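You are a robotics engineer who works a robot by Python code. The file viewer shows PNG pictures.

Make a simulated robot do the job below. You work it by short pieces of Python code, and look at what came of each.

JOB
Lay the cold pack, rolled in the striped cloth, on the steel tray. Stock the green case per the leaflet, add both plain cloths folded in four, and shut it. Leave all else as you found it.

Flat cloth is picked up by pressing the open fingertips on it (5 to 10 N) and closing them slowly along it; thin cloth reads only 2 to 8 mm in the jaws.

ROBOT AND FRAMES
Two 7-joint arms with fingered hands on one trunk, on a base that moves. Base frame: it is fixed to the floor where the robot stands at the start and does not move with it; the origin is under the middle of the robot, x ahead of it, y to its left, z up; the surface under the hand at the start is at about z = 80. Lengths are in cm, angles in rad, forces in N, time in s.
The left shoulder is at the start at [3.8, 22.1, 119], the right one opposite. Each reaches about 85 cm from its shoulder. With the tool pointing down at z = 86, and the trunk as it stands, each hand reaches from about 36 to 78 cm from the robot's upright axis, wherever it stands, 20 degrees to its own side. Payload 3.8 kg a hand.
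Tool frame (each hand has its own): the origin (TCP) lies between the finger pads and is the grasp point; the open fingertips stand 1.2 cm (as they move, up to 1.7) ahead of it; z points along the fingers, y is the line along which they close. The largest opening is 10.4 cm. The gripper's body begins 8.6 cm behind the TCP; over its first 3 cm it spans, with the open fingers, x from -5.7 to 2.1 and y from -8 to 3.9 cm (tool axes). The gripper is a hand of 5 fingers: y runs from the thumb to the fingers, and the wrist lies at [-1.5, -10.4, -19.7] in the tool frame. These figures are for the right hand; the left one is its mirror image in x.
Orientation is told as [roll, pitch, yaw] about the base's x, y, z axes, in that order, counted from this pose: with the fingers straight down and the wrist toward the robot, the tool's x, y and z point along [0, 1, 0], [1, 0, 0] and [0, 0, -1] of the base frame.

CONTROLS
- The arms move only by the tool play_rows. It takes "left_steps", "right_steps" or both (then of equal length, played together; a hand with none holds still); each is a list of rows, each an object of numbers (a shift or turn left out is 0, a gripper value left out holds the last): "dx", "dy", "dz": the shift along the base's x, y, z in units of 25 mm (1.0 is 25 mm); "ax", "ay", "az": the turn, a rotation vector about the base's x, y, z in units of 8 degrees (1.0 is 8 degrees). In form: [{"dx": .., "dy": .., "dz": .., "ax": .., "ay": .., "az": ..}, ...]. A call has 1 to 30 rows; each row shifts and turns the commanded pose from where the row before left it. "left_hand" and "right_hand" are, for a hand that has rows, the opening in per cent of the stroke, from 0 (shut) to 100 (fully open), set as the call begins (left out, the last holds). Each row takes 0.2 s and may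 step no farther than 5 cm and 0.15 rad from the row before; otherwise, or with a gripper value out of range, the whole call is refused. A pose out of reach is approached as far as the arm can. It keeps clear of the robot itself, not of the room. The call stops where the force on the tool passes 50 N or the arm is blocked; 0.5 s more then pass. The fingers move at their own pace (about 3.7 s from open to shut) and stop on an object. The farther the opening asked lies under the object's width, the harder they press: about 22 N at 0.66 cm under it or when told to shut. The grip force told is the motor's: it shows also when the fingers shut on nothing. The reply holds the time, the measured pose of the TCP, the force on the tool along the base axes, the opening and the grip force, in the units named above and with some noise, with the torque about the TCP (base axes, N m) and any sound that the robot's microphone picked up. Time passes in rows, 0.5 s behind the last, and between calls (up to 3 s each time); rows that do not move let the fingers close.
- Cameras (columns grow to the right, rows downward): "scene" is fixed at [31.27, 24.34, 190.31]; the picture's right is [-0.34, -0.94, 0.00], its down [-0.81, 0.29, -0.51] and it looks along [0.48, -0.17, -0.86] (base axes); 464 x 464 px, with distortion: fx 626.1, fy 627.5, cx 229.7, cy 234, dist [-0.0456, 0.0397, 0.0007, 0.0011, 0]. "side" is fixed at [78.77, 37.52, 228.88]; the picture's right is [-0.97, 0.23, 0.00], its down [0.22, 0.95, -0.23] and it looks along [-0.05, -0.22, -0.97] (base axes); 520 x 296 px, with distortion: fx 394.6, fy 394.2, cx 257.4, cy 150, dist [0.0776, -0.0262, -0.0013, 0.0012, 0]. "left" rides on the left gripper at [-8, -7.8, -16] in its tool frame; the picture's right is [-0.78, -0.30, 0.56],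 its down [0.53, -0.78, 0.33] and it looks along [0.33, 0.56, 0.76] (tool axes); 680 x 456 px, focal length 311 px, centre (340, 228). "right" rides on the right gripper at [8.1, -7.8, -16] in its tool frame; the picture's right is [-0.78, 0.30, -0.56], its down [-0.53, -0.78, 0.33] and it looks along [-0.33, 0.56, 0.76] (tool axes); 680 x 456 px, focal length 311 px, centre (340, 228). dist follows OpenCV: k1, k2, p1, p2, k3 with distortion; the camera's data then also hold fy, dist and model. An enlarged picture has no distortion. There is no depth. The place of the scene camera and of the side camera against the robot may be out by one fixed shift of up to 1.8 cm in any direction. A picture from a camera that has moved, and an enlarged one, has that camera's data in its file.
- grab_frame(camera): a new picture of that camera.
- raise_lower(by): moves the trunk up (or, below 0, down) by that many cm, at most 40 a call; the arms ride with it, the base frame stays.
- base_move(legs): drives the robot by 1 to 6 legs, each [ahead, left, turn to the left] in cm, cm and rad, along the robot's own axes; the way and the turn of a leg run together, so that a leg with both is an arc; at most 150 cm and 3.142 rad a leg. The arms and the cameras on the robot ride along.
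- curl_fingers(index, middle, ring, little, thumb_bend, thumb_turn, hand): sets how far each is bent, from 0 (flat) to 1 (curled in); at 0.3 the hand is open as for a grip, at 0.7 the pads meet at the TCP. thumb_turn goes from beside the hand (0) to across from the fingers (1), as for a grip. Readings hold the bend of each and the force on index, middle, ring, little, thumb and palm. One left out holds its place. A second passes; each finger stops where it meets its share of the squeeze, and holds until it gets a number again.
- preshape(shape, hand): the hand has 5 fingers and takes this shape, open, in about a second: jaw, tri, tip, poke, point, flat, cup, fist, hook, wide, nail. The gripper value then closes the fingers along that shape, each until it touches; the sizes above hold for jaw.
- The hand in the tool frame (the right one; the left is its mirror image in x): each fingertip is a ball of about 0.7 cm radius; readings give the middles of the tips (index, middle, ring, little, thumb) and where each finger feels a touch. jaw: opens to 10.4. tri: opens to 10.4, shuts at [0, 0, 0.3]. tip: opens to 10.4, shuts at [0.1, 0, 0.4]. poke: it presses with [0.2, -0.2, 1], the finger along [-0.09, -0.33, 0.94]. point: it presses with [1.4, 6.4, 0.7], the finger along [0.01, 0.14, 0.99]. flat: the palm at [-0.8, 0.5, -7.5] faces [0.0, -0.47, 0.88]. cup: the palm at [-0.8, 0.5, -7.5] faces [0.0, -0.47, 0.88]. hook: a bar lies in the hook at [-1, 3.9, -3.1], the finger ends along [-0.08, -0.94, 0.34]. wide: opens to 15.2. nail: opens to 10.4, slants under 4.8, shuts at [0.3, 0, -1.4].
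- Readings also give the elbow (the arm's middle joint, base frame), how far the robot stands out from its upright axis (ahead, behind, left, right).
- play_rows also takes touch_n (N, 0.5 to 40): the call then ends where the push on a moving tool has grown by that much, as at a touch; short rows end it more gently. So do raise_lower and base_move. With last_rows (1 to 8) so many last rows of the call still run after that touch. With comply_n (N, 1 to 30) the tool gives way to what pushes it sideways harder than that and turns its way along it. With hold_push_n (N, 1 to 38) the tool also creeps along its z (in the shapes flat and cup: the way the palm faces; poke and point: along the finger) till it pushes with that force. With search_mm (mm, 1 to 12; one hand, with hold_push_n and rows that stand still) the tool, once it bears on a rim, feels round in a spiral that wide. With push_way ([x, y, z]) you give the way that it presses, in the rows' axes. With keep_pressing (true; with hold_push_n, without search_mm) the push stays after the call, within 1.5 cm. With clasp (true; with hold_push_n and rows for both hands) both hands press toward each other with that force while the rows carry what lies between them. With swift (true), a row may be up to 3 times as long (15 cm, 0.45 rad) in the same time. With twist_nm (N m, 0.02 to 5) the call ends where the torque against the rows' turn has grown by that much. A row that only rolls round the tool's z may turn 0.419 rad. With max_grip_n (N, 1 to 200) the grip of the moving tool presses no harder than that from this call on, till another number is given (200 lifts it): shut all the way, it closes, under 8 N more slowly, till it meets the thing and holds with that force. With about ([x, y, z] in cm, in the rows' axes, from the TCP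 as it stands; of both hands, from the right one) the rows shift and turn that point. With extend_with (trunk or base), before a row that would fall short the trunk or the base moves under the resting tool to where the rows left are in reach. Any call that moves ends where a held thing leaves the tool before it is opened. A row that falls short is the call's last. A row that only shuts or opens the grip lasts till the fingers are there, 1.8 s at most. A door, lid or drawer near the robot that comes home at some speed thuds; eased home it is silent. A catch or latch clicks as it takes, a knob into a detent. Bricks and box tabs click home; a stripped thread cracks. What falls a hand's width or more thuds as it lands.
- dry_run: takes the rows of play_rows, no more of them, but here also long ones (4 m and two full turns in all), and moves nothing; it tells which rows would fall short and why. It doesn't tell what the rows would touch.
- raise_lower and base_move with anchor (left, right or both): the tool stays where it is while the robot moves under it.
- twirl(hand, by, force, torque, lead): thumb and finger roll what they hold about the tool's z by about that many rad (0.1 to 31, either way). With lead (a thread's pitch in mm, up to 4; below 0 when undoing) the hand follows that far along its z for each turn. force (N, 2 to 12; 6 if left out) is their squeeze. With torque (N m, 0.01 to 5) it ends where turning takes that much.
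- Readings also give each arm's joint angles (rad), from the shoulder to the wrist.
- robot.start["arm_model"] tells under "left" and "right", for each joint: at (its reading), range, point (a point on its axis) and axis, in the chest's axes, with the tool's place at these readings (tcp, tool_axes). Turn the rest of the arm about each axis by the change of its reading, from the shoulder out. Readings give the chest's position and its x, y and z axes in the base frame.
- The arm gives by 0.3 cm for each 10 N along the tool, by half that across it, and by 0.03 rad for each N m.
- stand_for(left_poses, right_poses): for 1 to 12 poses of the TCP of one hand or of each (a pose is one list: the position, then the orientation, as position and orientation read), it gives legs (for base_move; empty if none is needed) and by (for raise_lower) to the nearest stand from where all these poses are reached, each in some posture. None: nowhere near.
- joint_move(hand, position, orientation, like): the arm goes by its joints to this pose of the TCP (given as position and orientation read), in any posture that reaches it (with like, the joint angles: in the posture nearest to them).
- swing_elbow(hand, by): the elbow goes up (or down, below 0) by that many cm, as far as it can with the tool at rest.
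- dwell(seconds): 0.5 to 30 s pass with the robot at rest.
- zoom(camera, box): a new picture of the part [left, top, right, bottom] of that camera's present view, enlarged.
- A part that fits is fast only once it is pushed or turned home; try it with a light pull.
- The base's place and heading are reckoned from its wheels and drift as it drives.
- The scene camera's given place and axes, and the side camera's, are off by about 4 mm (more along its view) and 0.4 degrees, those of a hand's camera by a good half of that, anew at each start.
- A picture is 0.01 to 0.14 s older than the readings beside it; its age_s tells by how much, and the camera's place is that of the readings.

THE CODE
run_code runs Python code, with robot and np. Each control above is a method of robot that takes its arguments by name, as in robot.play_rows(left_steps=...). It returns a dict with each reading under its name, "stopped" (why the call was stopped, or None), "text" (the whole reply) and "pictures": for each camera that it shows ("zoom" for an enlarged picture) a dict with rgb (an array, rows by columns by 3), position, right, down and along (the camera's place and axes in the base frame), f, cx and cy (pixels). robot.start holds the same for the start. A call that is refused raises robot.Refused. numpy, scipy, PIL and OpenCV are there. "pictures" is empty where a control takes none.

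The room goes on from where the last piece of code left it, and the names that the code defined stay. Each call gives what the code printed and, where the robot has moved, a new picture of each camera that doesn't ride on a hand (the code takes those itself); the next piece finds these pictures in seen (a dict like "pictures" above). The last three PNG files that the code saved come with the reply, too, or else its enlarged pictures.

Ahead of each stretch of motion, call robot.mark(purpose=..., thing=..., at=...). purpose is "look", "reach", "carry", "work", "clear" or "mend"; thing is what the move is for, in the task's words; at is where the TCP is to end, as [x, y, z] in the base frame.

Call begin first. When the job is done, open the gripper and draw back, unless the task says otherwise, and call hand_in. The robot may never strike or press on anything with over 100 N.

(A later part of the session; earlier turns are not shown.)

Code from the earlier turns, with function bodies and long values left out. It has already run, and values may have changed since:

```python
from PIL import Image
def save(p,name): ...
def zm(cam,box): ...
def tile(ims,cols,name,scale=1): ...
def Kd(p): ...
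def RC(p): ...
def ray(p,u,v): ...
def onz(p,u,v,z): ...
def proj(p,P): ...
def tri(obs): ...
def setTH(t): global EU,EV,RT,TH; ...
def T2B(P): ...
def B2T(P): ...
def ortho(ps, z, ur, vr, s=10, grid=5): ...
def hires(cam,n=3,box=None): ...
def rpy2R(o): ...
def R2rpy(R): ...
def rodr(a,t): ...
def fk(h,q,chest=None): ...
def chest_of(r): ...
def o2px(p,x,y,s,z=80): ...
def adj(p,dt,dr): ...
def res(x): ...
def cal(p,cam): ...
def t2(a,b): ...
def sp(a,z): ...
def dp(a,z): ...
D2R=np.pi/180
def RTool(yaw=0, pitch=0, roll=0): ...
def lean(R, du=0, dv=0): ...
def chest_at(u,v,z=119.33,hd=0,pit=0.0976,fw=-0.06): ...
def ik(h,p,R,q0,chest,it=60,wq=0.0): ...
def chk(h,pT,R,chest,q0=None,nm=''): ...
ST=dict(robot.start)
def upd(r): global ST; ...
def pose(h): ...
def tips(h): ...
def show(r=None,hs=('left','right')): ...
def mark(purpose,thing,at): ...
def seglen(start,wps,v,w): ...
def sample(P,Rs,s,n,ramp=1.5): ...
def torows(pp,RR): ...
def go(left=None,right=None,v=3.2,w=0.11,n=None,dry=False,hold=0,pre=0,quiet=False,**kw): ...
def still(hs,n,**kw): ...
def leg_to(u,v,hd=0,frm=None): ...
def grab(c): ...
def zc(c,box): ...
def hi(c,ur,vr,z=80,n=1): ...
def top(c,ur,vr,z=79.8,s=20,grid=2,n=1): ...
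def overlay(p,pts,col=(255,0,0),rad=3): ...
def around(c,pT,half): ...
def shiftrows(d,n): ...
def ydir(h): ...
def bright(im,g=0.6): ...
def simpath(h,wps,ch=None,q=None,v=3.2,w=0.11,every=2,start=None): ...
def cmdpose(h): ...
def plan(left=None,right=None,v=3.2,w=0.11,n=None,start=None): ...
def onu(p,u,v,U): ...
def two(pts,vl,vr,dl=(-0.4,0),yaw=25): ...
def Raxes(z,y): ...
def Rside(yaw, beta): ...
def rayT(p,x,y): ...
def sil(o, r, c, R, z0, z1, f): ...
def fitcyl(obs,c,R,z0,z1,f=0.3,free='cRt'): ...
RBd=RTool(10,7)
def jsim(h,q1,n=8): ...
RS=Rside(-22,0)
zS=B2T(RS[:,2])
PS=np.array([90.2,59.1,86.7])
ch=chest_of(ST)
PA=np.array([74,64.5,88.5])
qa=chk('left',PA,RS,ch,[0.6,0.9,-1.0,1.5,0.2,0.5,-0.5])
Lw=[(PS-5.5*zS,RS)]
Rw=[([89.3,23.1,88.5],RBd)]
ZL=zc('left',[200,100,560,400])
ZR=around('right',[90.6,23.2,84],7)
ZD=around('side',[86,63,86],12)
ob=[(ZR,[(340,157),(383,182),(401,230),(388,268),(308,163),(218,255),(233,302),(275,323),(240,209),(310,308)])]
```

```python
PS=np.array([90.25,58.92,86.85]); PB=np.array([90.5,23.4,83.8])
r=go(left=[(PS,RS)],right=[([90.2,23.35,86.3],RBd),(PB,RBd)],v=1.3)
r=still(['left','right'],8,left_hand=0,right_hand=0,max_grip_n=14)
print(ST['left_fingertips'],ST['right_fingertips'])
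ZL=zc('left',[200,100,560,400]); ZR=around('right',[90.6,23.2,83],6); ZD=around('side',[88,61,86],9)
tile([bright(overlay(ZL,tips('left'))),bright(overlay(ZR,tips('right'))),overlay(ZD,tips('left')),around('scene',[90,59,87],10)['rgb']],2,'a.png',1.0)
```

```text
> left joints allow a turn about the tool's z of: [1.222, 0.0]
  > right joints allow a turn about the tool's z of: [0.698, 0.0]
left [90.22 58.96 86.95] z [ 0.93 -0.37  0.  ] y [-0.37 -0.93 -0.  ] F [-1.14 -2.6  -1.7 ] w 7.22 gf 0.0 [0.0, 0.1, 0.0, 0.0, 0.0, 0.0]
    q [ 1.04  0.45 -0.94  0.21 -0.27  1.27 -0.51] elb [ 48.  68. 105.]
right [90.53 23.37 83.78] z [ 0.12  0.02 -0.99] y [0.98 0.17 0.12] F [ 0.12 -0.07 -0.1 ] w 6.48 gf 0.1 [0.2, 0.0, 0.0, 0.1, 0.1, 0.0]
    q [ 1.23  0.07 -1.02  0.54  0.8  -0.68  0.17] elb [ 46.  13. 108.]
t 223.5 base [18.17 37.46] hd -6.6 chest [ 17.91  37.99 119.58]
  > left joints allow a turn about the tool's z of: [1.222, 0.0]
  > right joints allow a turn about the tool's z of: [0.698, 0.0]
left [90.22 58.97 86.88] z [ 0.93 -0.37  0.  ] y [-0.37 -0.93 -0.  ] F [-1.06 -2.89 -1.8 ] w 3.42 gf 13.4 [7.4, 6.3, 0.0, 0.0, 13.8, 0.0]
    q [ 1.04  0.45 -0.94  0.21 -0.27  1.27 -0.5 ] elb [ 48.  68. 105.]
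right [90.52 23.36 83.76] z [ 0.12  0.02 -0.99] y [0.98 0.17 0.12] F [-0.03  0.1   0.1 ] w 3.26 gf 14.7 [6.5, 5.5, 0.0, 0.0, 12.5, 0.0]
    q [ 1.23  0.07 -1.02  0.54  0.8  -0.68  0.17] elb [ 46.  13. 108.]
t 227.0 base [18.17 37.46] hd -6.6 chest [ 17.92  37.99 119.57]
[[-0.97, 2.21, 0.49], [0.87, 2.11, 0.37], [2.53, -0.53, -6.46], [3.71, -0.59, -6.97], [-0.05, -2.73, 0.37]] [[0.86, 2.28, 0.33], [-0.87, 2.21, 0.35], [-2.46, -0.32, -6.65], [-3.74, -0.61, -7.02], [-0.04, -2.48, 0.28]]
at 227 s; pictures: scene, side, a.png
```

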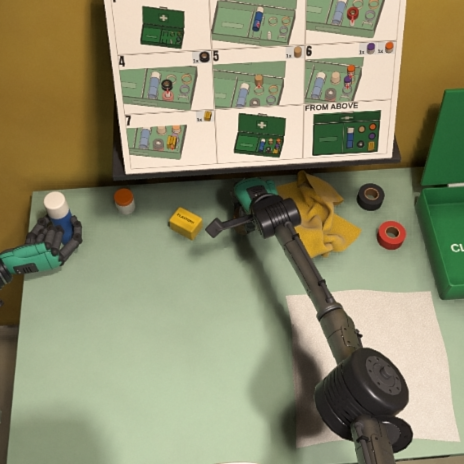

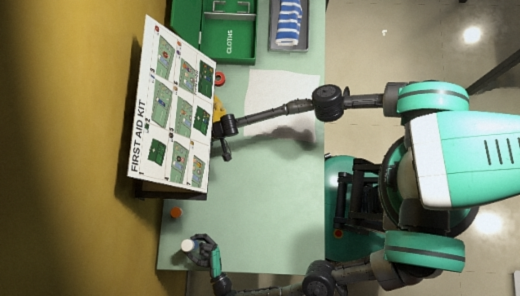

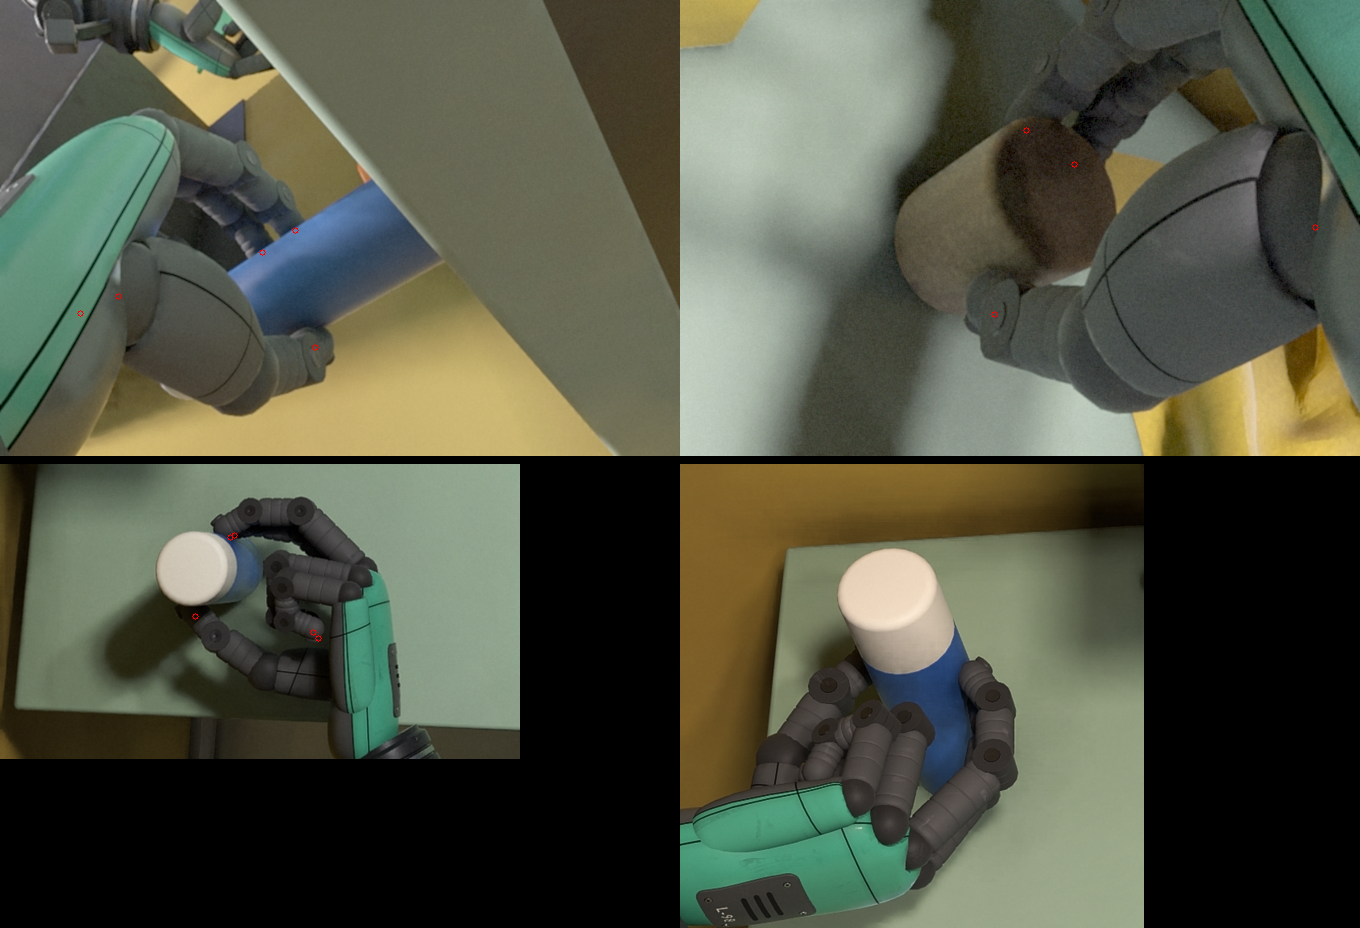

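```python
mark('carry','spray can',[81.8,-38.2,83])
Lw=[([88.6,59.6,90.5],Rside(-21,5)),([82,57,96],Rside(-12,35)),([72,42,95],rodr(np.array([0,0,1.]),8*D2R)@RTool(-90))]
Rw=[([89.2,23.1,86.5],RBd),([78,19,91],RTool(5,7)),([63,12,94],RTool(-5,7))]
simpath('left',Lw,every=3)
r=go(left=Lw,right=Rw,dry=True)
```

```text
0 [90.22 58.97 86.88] e 0.0 0.00 [ 1.03  0.46 -0.94  0.24 -0.27  1.26 -0.5 ] elb [ 48.  68. 104.] wr [76. 76. 88.]
3 [87.2  59.43 92.28] e 0.0 0.00 [ 0.89  0.95 -1.01  1.14 -0.3   0.75 -0.09] elb [ 41.  80. 107.] wr [73. 76. 98.]
6 [83.2  57.72 95.73] e 0.0 0.00 [ 1.22  1.18 -1.36  1.54 -0.62  0.5   0.64] elb [ 40.  84. 114.] wr [ 70.  72. 107.]
9 [79.62 55.06 95.99] e 0.0 0.00 [ 1.56  1.18 -1.66  1.68 -1.01  0.53  1.39] elb [ 41.  84. 117.] wr [ 69.  68. 111.]
12 [76.3  50.75 95.84] e 0.0 0.00 [ 1.71  1.07 -1.78  1.7  -1.15  0.67  1.92] elb [ 44.  82. 119.] wr [ 69.  62. 114.]
15 [73.25 44.97 95.37] e 0.0 0.00 [ 1.77  0.88 -1.83  1.62 -1.11  0.81  2.27] elb [ 47.  78. 121.] wr [ 71.  56. 115.]
17 [72. 42. 95.] e 0.0 0.00 [ 1.77  0.78 -1.83  1.55 -1.06  0.86  2.38] elb [ 49.  75. 121.] wr [ 72.  53. 115.]
17 rows; ['every row is in reach']
at 227 s; pictures: scene, side
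```

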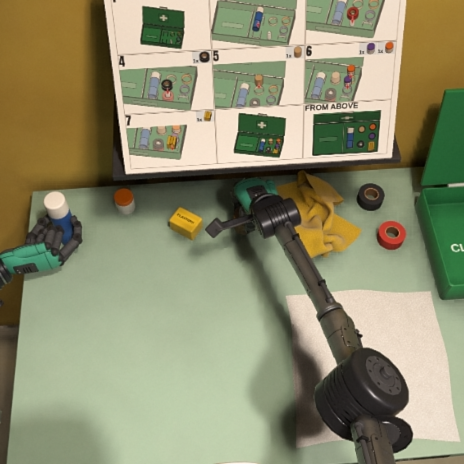

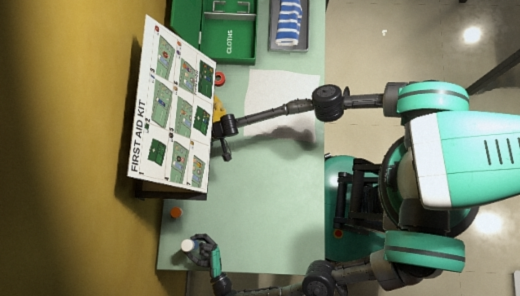

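```python
def simq(h,wps,ch=None,q=None,v=3.2,w=0.11,start=None):
    ch=ch or chest_of(ST); q=np.array(ST[h+'_joint angles'] if q is None else q,float)
    pp,RR=plan(**{h:wps},v=v,w=w,start=start)[h]; Q=[q]; E=0; PP=[]
    for i in range(1,len(pp)):
        q,ep,er,P=ik(h,T2B(pp[i]),RR[i],q,ch,12,0.0); Q.append(q); E=max(E,ep+10*er); PP.append(B2T(P))
    Q=np.array(Q); return Q,E,np.abs(np.diff(Q,axis=0)).max(),np.array(PP)
Rz=lambda a: rodr(np.array([0,0,1.]),a*D2R)
RxT=lambda a: rodr(EU,a*D2R)
RE=Rz(8)@RTool(-90)
for yaw in (0,15,30,45):
  for be in (20,35,50):
    for rl in (0,-20):
        Rv=Rz(yaw)@RxT(rl)@Rside(0,be)
        Lw=[([88.6,59.6,90.5],Rside(-20,4)),([82,57,96],Rv),([72,42,95],RE)]
        Q,E,m,PP=simq('left',Lw); print(yaw,be,rl,Q[-1],'E %.1f step %.2f n %d'%(E,m,len(Q)))
```

```text
0 20 0 [ 2.    0.7  -2.17  1.55  2.38 -0.73 -0.91] E 0.0 step 1.18 n 19
0 20 -20 [ 2.18  0.57 -2.45  1.55 -0.38  0.63  2.  ] E 0.0 step 0.53 n 20
0 35 0 [ 2.08  0.65 -2.29  1.55 -0.61  0.68  2.15] E 0.0 step 0.43 n 19
0 35 -20 [ 1.99  0.7  -2.15  1.55 -0.78  0.73  2.24] E 0.0 step 0.37 n 19
0 50 0 [ 1.86  0.75 -1.96  1.55 -0.96  0.81  2.34] E 0.0 step 0.36 n 19
0 50 -20 [ 1.81  0.76 -1.9   1.55 -1.01  0.83  2.36] E 0.0 step 0.37 n 19
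15 20 0 [ 1.41  0.78 -1.35  1.55  1.77 -1.07 -0.66] E 0.0 step 0.37 n 21
15 20 -20 [ 1.22  0.73 -1.08  1.55  1.61 -1.21 -0.65] E 0.0 step 0.37 n 22
15 35 0 [ 1.98  0.7  -2.14  1.55  2.35 -0.74 -0.89] E 0.0 step 0.55 n 20
15 35 -20 [ 1.97  0.71 -2.12  1.55  2.34 -0.74 -0.88] E 0.0 step 0.72 n 21
15 50 0 [ 2.    0.7  -2.16  1.55 -0.77  0.73  2.24] E 0.0 step 0.69 n 20
15 50 -20 [ 2.18  0.57 -2.45  1.55 -0.38  0.63  2.  ] E 0.0 step 0.37 n 20
30 20 0 [ 1.05  0.64 -0.83  1.55  1.45 -1.35 -0.65] E 0.0 step 0.37 n 24
30 20 -20 [ 0.92  0.51 -0.61  1.55  1.29 -1.5  -0.68] E 0.0 step 0.37 n 25
30 35 0 [ 1.54  0.79 -1.53  1.55  1.88 -0.99 -0.69] E 0.0 step 0.36 n 23
30 35 -20 [ 1.14  0.69 -0.97  1.55  1.54 -1.27 -0.65] E 0.0 step 0.36 n 24
30 50 0 [ 1.97  0.71 -2.13  1.55  2.34 -0.74 -0.88] E 0.0 step 0.43 n 22
30 50 -20 [ 1.86  0.75 -1.96  1.55  2.18 -0.81 -0.8 ] E 0.0 step 0.39 n 23
45 20 0 [ 0.85  0.4  -0.46  1.55  1.16 -1.6  -0.72] E 0.0 step 0.37 n 27
45 20 -20 [ 0.76  0.14 -0.18  1.55  0.86 -1.81 -0.85] E 0.0 step 0.37 n 28
45 35 0 [ 1.1   0.67 -0.91  1.55  1.5  -1.3  -0.65] E 0.0 step 0.37 n 26
45 35 -20 [ 0.89  0.47 -0.54  1.55  1.23 -1.54 -0.7 ] E 0.0 step 0.37 n 27
45 50 0 [ 1.56  0.79 -1.56  1.55  1.89 -0.98 -0.69] E 0.0 step 0.37 n 25
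45 50 -20 [ 1.13  0.69 -0.95  1.55  1.53 -1.28 -0.65] E 0.0 step 0.37 n 26
at 227 s; pictures: none, as the robot has not moved
```

```python
Lw=[([88.6,59.6,90.5],Rside(-17,4)),([82,57,95.5],Rz(20)@Rside(0,20)),([72,42,95],RE)]
Rw=[([89.2,23.1,86.5],RBd),([80,20,90],RTool(5,7)),([63,12,94],RTool(-5,7))]
Q,E,m,PP=simq('left',Lw); print(Q[-1],E,m)
r=go(left=Lw,right=Rw)
print(ST['left_fingertips'],ST['right_fingertips'])
a=[bright(zc('left',[150,100,600,420])['rgb']),bright(around('right',pose('right')[0],6)['rgb']),around('side',pose('left')[0],11)['rgb']]
tile(a,2,'a.png')
```

```text
[ 1.23  0.73 -1.09  1.55  1.62 -1.2  -0.65] 3.772729318059624e-05 0.39988755266256104
  > left joints allow a turn about the tool's z of: [2.269, -3.491]
  > right joints allow a turn about the tool's z of: [1.92, -3.84]
left [72.03 41.98 95.05] z [-0.   -0.01 -1.  ] y [ 0.14 -0.99  0.  ] F [ 0.3  0.4 -1.2] w 3.3 gf 14.4 [6.5, 6.2, 0.1, 0.1, 12.7, 0.0]
    q [ 1.2   0.72 -1.05  1.55  1.59 -1.22 -0.65] elb [ 48.  74. 110.]
right [62.99 12.05 94.07] z [ 0.12 -0.01 -0.99] y [ 0.99 -0.08  0.12] F [ 0.01 -0.41 -0.7 ] w 3.25 gf 13.9 [6.3, 5.8, 0.0, 0.0, 12.7, 0.0]
    q [ 0.8   1.17 -0.87  2.27  0.62 -1.22  1.02] elb [ 27. -11. 110.]
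t 231.7 base [18.17 37.46] hd -6.6 chest [ 17.91  38.01 119.55]
[[-0.97, 2.21, 0.49], [0.87, 2.11, 0.37], [2.49, -0.42, -6.5], [3.66, -0.58, -7.14], [0.16, -2.73, 0.34]] [[0.86, 2.28, 0.33], [-1.04, 2.18, 0.43], [-2.46, -0.32, -6.65], [-3.74, -0.61, -7.02], [-0.04, -2.48, 0.28]]
at 232 s; pictures: scene, side, a.png
```

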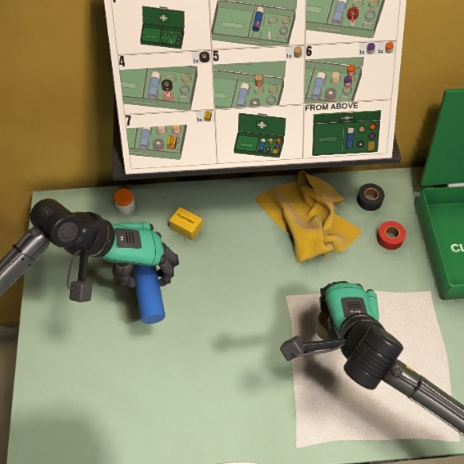

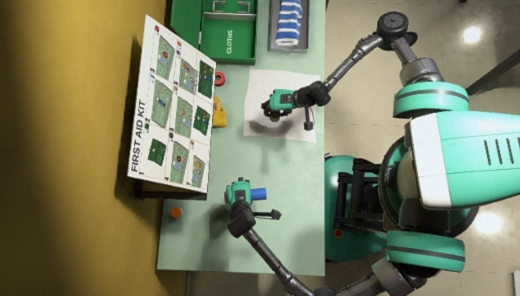

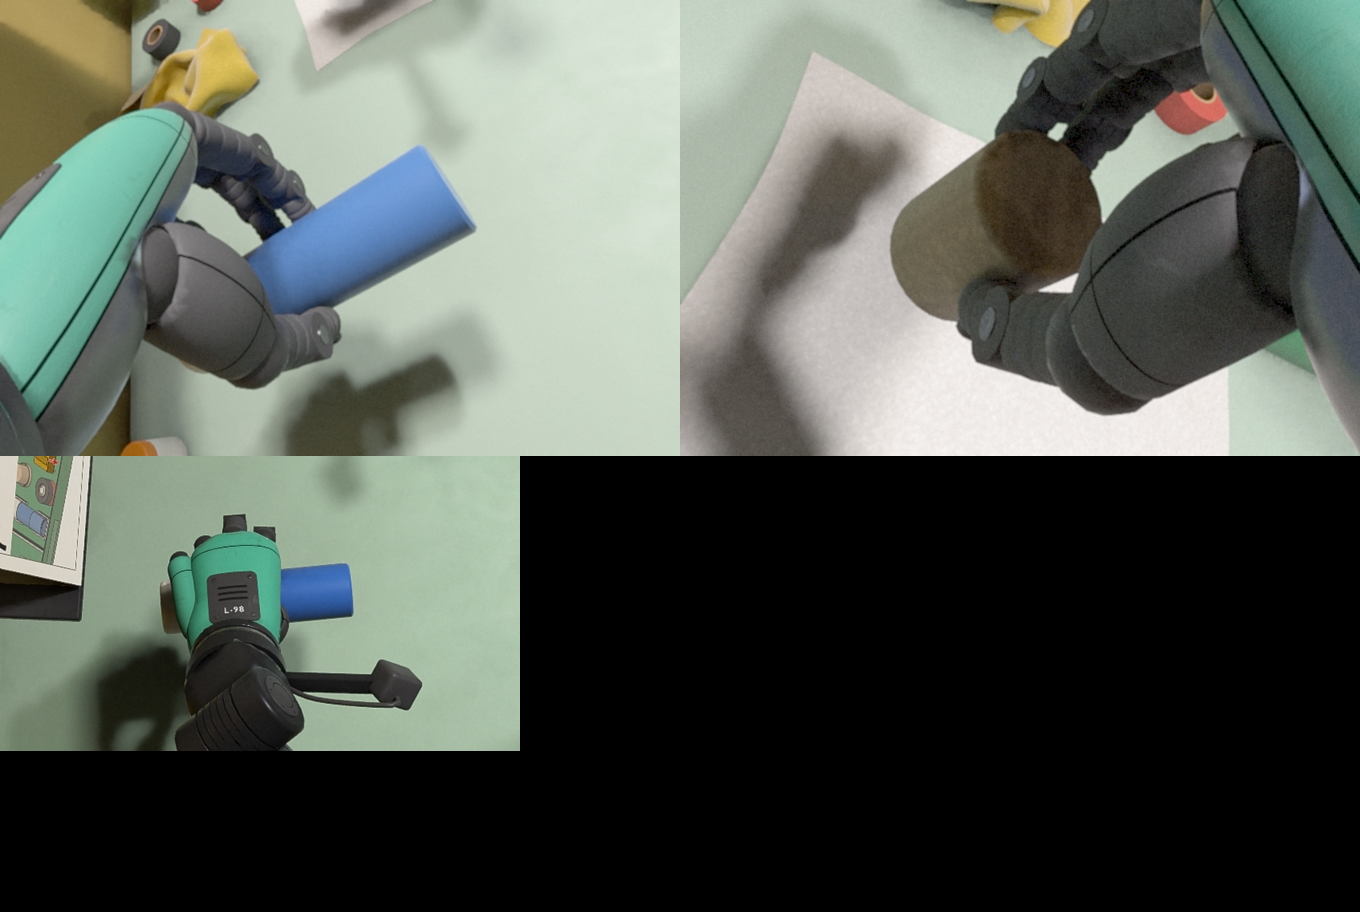

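```python
show(None)
ps=[grab(c) for c in ['scene','side','left','right']]
tile([p['rgb'] for p in ps],2,'all.png')
```

```text
left [72.03 41.98 95.05] z [-0.   -0.01 -1.  ] y [ 0.14 -0.99  0.  ] F [ 0.3  0.4 -1.2] w 3.3 gf 14.4 [6.5, 6.2, 0.1, 0.1, 12.7, 0.0]
    q [ 1.2   0.72 -1.05  1.55  1.59 -1.22 -0.65] elb [ 48.  74. 110.]
right [62.99 12.05 94.07] z [ 0.12 -0.01 -0.99] y [ 0.99 -0.08  0.12] F [ 0.01 -0.41 -0.7 ] w 3.25 gf 13.9 [6.3, 5.8, 0.0, 0.0, 12.7, 0.0]
    q [ 0.8   1.17 -0.87  2.27  0.62 -1.22  1.02] elb [ 27. -11. 110.]
t 231.7 base [18.17 37.46] hd -6.6 chest [ 17.91  38.01 119.55]
at 232 s; pictures: all.png
```

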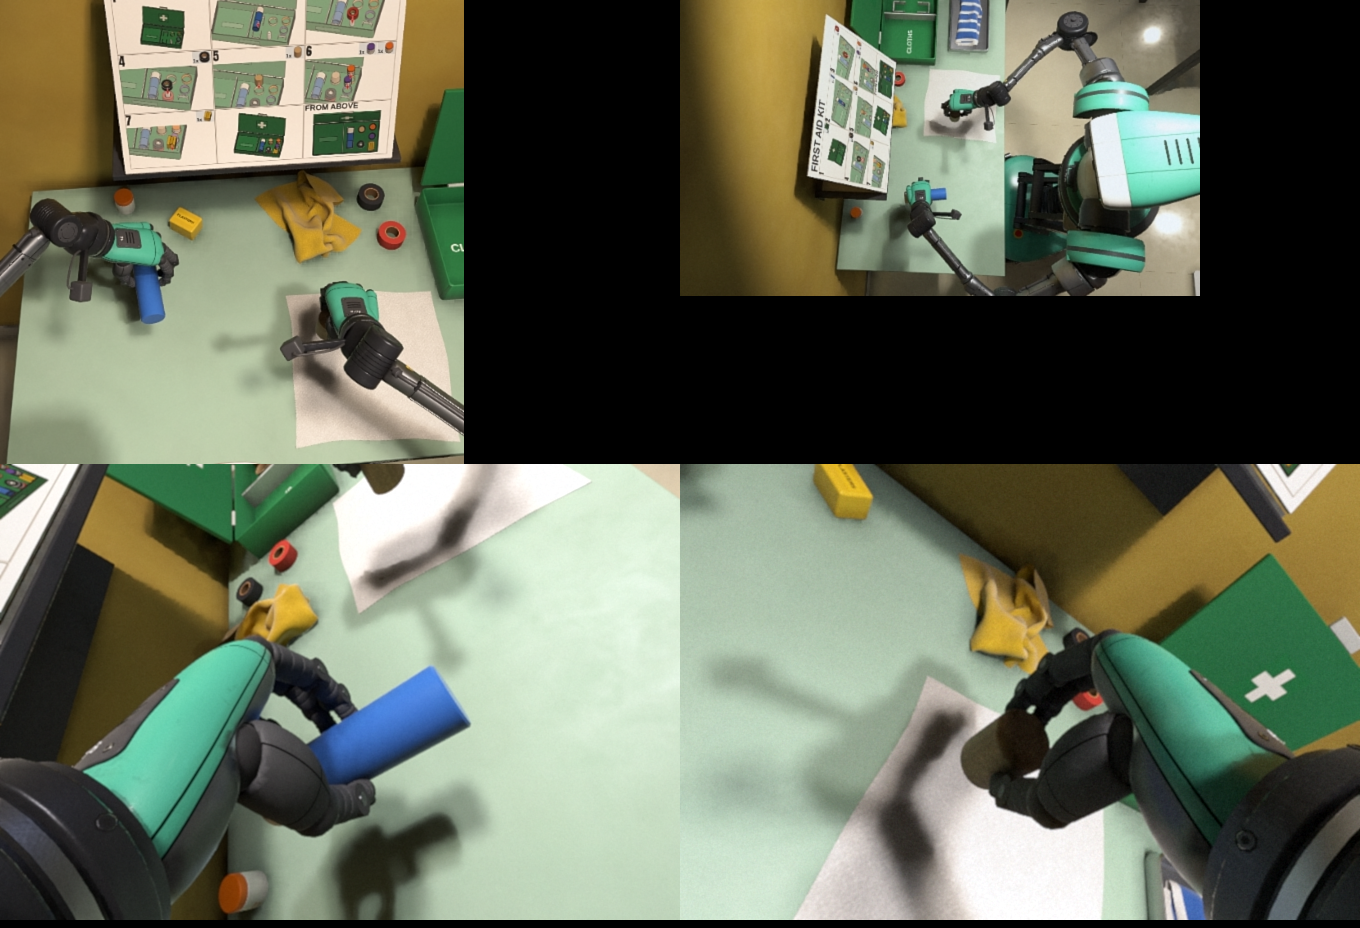

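```python
a=zc('scene',[110,0,260,150]); b=zc('scene',[255,0,405,150]); c=zc('scene',[295,95,400,165]); d=zc('scene',[115,100,220,170])
print(a['rgb'].shape,c['rgb'].shape)
tile([a['rgb'],b['rgb']],2,'a.png'); tile([c['rgb'],d['rgb']],2,'b.png')
e=zc('side',[125,10,225,195]); Image.fromarray(np.rot90(np.asarray(e['rgb']).astype(np.uint8),-1).copy()).save('c.png')
```

```text
(464, 464, 3) (464, 464, 3)
at 232 s; pictures: a.png, b.png, c.png
```

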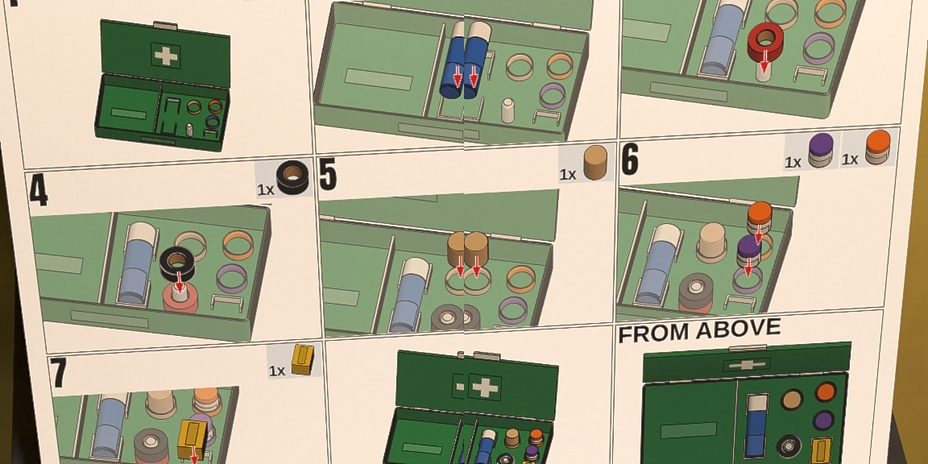

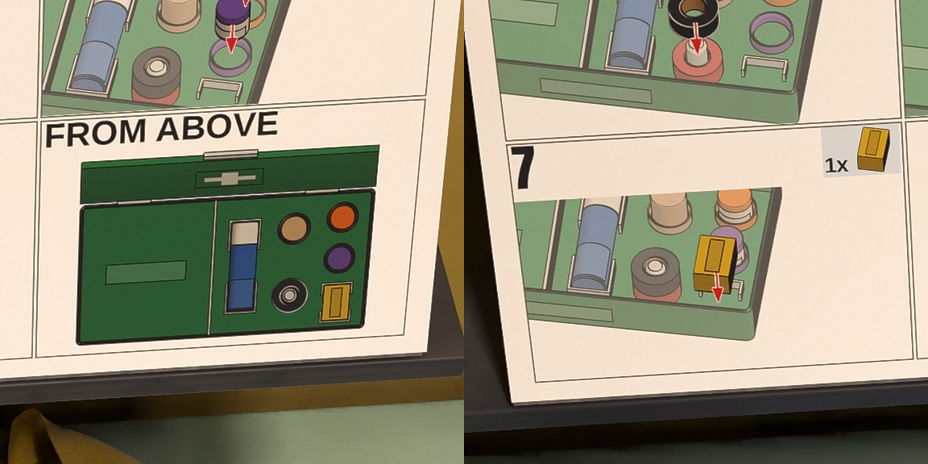

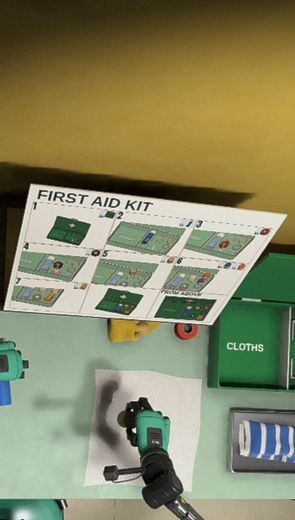

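```python
mark('carry','spray can to the green case',(72.9,-31.4,95))
r=upd(robot.base_move(legs=[leg_to(19,-28,-15)])); show(r)
ps={c:grab(c) for c in ['left','right']}
tile([ps['left']['rgb'],ps['right']['rgb']],2,'a.png')
```

```text
left [ 73.22 -32.27  95.02] z [-0.   -0.01 -1.  ] y [ 0. -1.  0.] F [ 0.   0.  -1.1] w 3.33 gf 13.7 [7.2, 6.1, 0.0, 0.0, 13.3, 0.0]
    q [ 1.2   0.72 -1.05  1.55  1.59 -1.22 -0.65] elb [ 54.   3. 110.]
right [ 60.18 -60.74  94.04] z [ 0.12 -0.02 -0.99] y [ 0.97 -0.21  0.12] F [ 0.18 -0.26 -0.4 ] w 3.28 gf 13.3 [7.4, 5.8, 0.0, 0.1, 12.9, 0.1]
    q [ 0.8   1.17 -0.87  2.27  0.62 -1.22  1.02] elb [ 21. -79. 110.]
t 235.5 base [ 19.16 -28.87] hd -14.2 chest [ 19.04 -28.94 119.53]
at 236 s; pictures: scene, side, a.png
```

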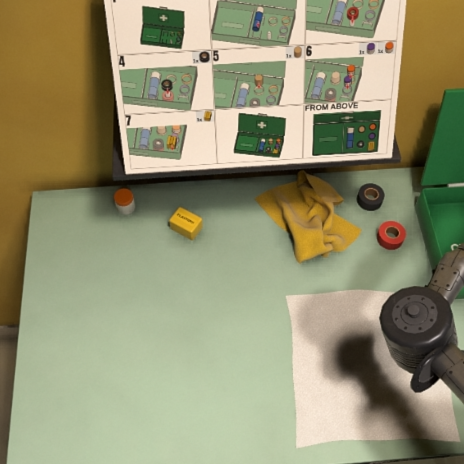

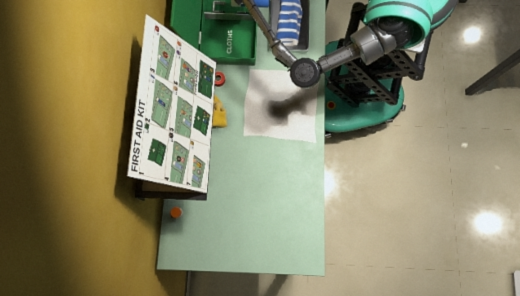

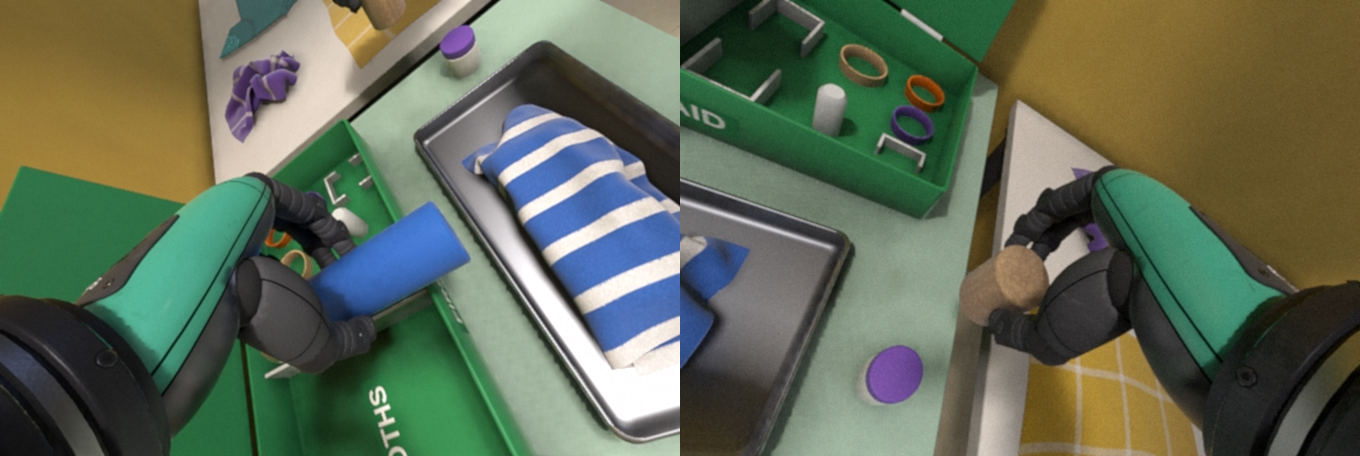

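```python
a=top('right',(68,96),(-60,-30),z=82.2,s=28,grid=2,n=2)
b=top('left',(68,96),(-60,-10),z=82.2,s=28,grid=2,n=2)
Image.fromarray(a).save('a.png'); Image.fromarray(b).save('b.png')
z1=zc('right',[0,0,310,220]); Image.fromarray(np.asarray(z1['rgb']).astype(np.uint8)).save('c.png'); PR_B=z1
```

```text
at 236 s; pictures: a.png, b.png, c.png
```

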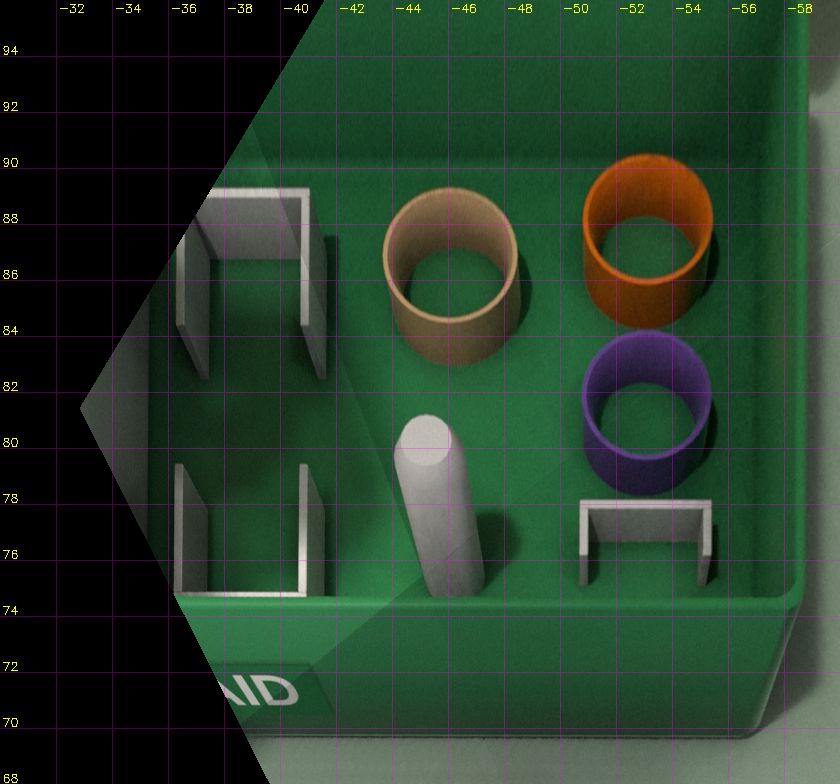

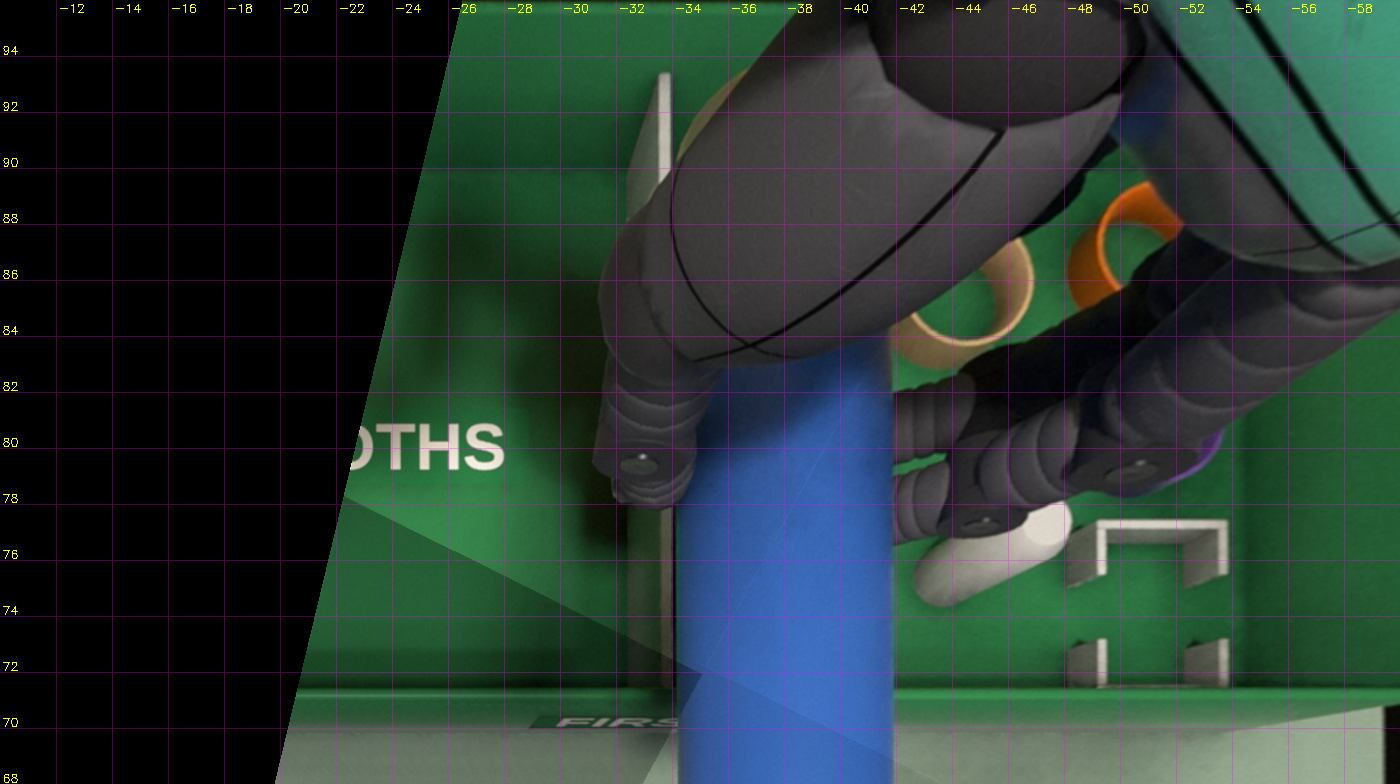

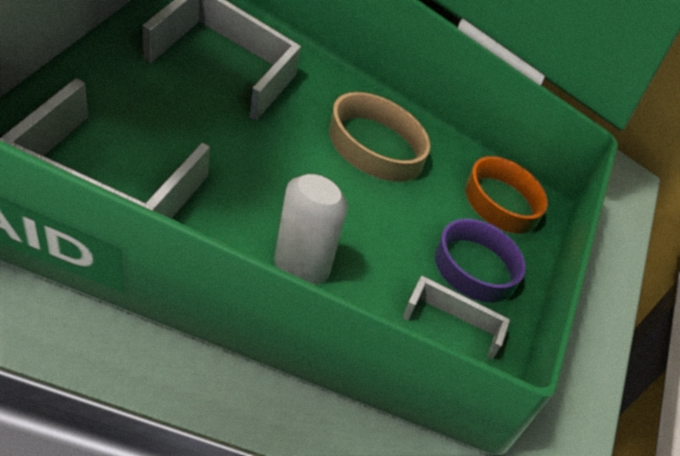

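```python
RS=RTool(-90)
wp=[((79,-36.5,93.0),RS),((81.7,-37.9,89.6),RS)]
Q,E,dq,PP=simq('left',wp); print(Q[-1],E,dq)
mark('carry','spray can to its cradle',(81.7,-37.9,82.4))
r=go(left=wp,v=2.5)
a=top('right',(70,94),(-50,-28),z=81.9,s=36,grid=2,n=2)
b=top('left',(70,94),(-50,-28),z=81.9,s=36,grid=2,n=2)
tile([a,b],2,'a.png')
pl=grab('left'); pr=grab('right'); tile([pl['rgb'],pr['rgb']],2,'b.png')
print(B2T(pl['position']),B2T(pr['position']))
```

```text
[ 1.29  0.31 -1.08  0.85  1.59 -1.2  -0.98] 1.6058432398674738e-05 0.1617753983788912
  > left joints allow a turn about the tool's z of: [0.175, -2.618]
left [ 81.65 -37.95  89.58] z [ 0.    0.01 -1.  ] y [ 0. -1. -0.] F [ 0.34 -0.11 -0.6 ] w 3.37 gf 14.2 [7.0, 6.5, 0.1, 0.1, 13.5, 0.1]
    q [ 1.28  0.32 -1.07  0.86  1.57 -1.2  -0.97] elb [ 56.  -9. 110.]
t 237.7 base [ 19.16 -28.85] hd -14.2 chest [ 19.07 -29.   119.55]
[ 73.45 -30.22 105.54] [ 52.61 -50.98 108.85]
at 238 s; pictures: scene, side, a.png, b.png
```

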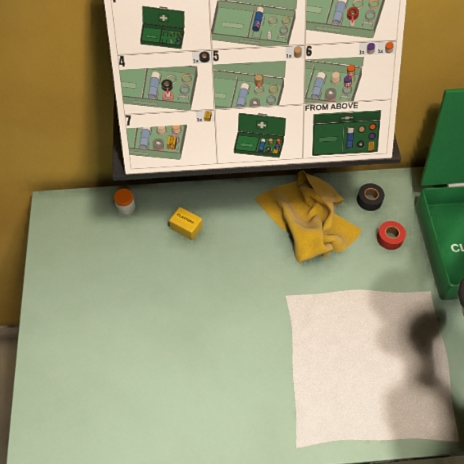

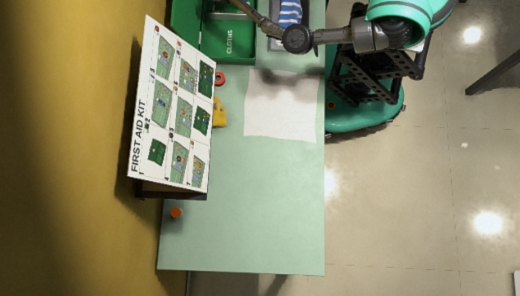

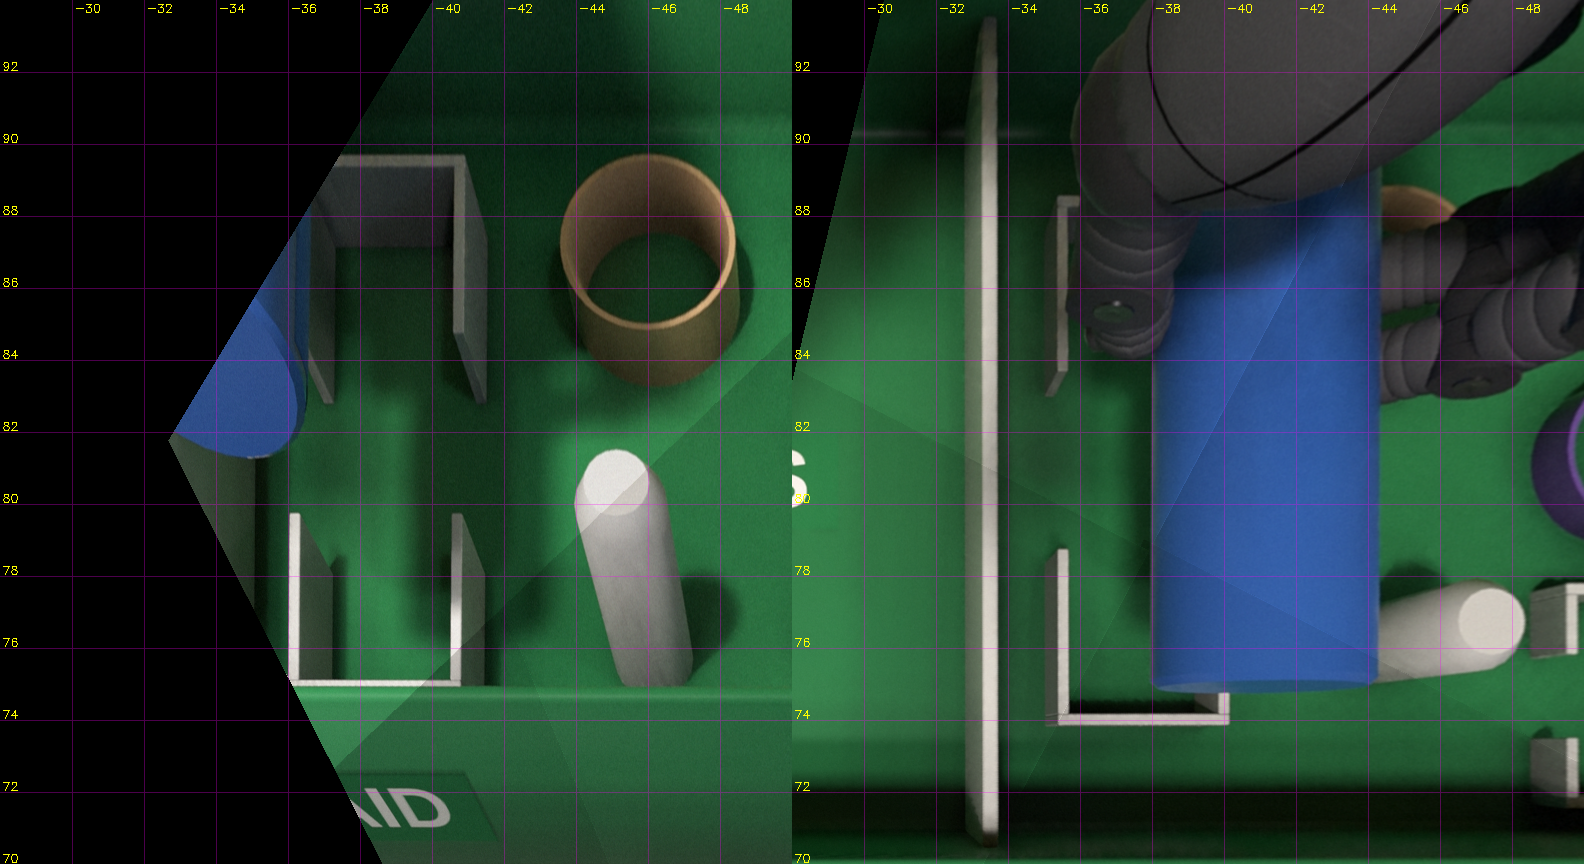

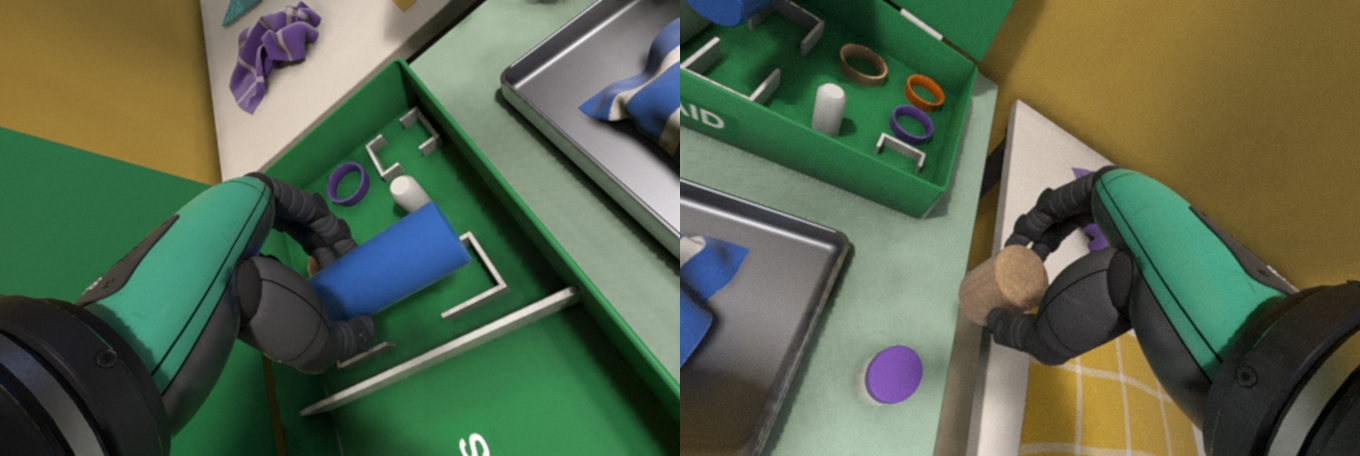

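```python
r=go(left=[((81.48,-37.98,87.5),RS),((81.48,-38.0,84.7),RS)],v=1.6)
b=top('left',(70,92),(-46,-30),z=81.8,s=44,grid=1,n=2)
a=top('right',(70,92),(-46,-30),z=81.8,s=44,grid=1,n=2)
tile([b,a],2,'a.png')
pl=grab('left'); print(B2T(pl['position']))
```

```text
> left joints allow a turn about the tool's z of: [0.175, -2.618]
left [ 81.5  -38.12  84.78] z [ 0.   -0.01 -1.  ] y [-0. -1.  0.] F [-0.04 -0.22 -0.9 ] w 3.37 gf 13.6 [7.0, 6.5, 0.0, 0.1, 13.5, 0.0]
    q [ 1.22  0.27 -1.05  0.76  1.56 -1.15 -1.07] elb [ 55. -10. 108.]
t 239.2 base [ 19.16 -28.85] hd -14.2 chest [ 19.06 -29.   119.55]
[ 73.36 -30.14 100.67]
at 239 s; pictures: scene, side, a.png
```

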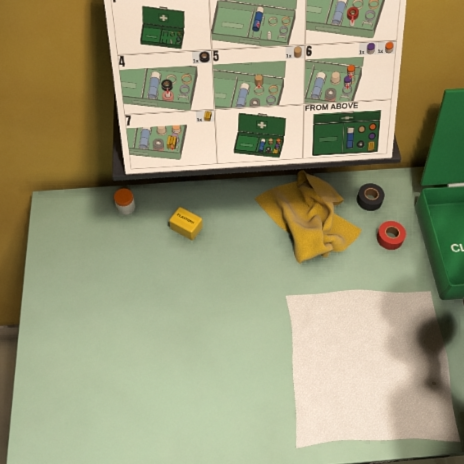

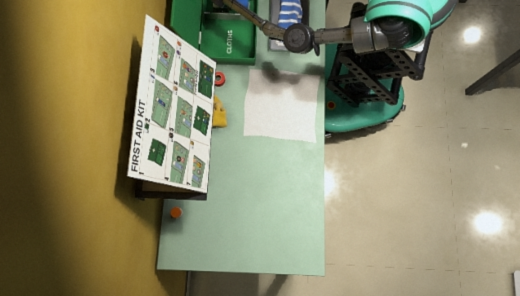

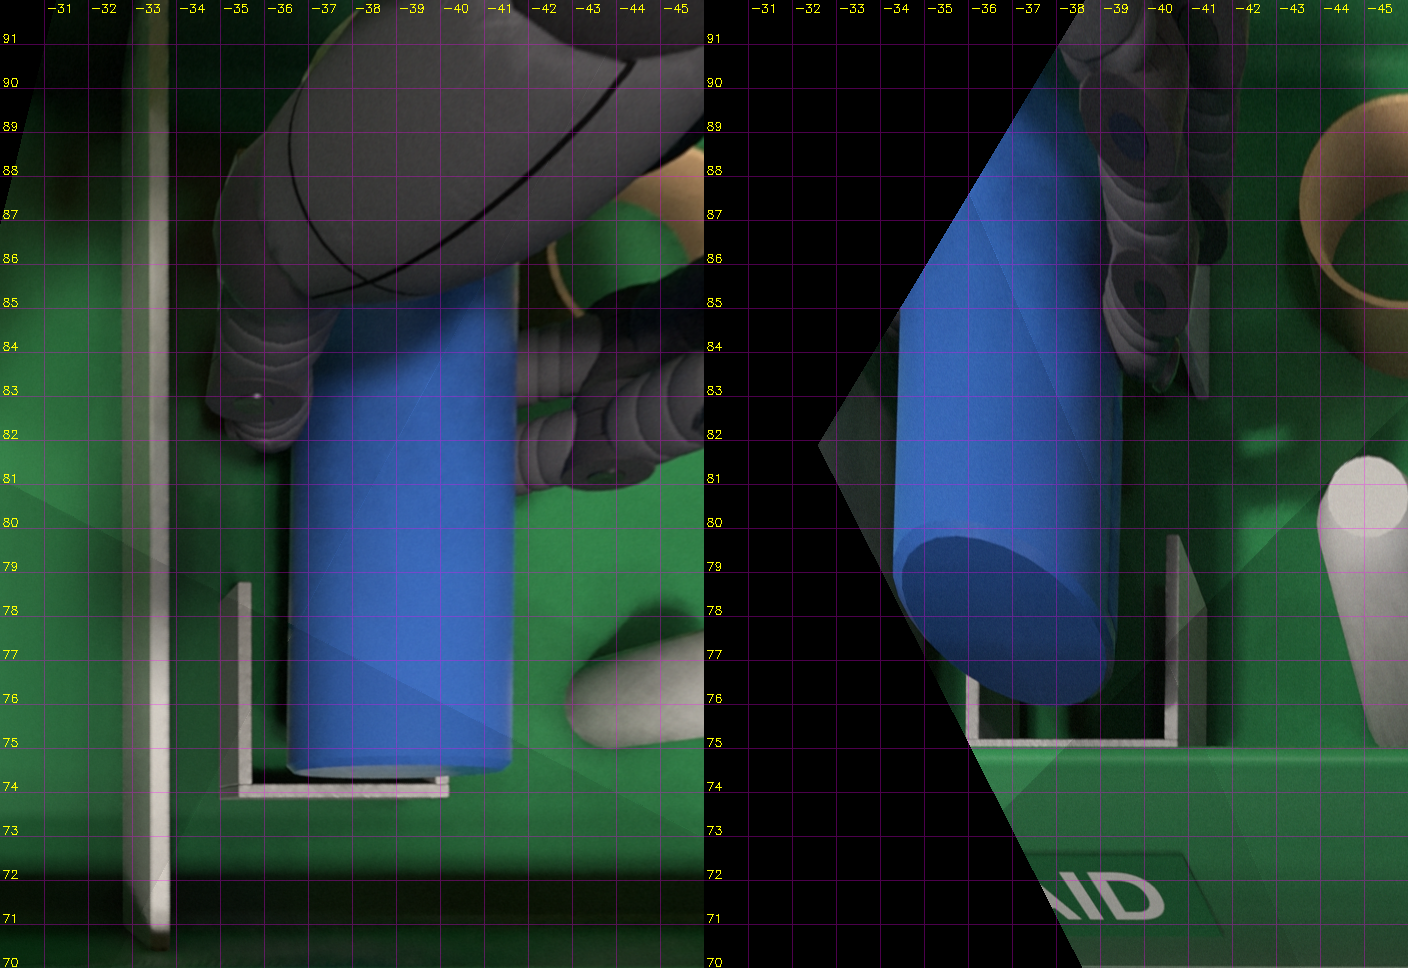

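```python
r=go(left=[((81.45,-37.98,82.15),RS)],v=0.4,touch_n=4)
b=top('left',(70,92),(-46,-30),z=81.8,s=44,grid=1,n=2)
a=top('right',(70,92),(-46,-30),z=81.8,s=44,grid=1,n=2)
tile([b,a],2,'a.png')
```

```text
> left joints allow a turn about the tool's z of: [0.175, -2.443]
left [ 81.43 -37.94  82.4 ] z [-0.01  0.   -1.  ] y [-0. -1. -0.] F [ 1.29 -0.16  2.8 ] w 3.33 gf 13.8 [6.9, 6.3, 0.0, 0.1, 13.3, 0.0]
    q [ 1.2   0.23 -1.05  0.67  1.56 -1.13 -1.13] elb [ 55. -11. 108.]
t 241.1 base [ 19.16 -28.85] hd -14.0 chest [ 19.02 -29.01 119.55]
at 241 s; pictures: scene, side, a.png
```

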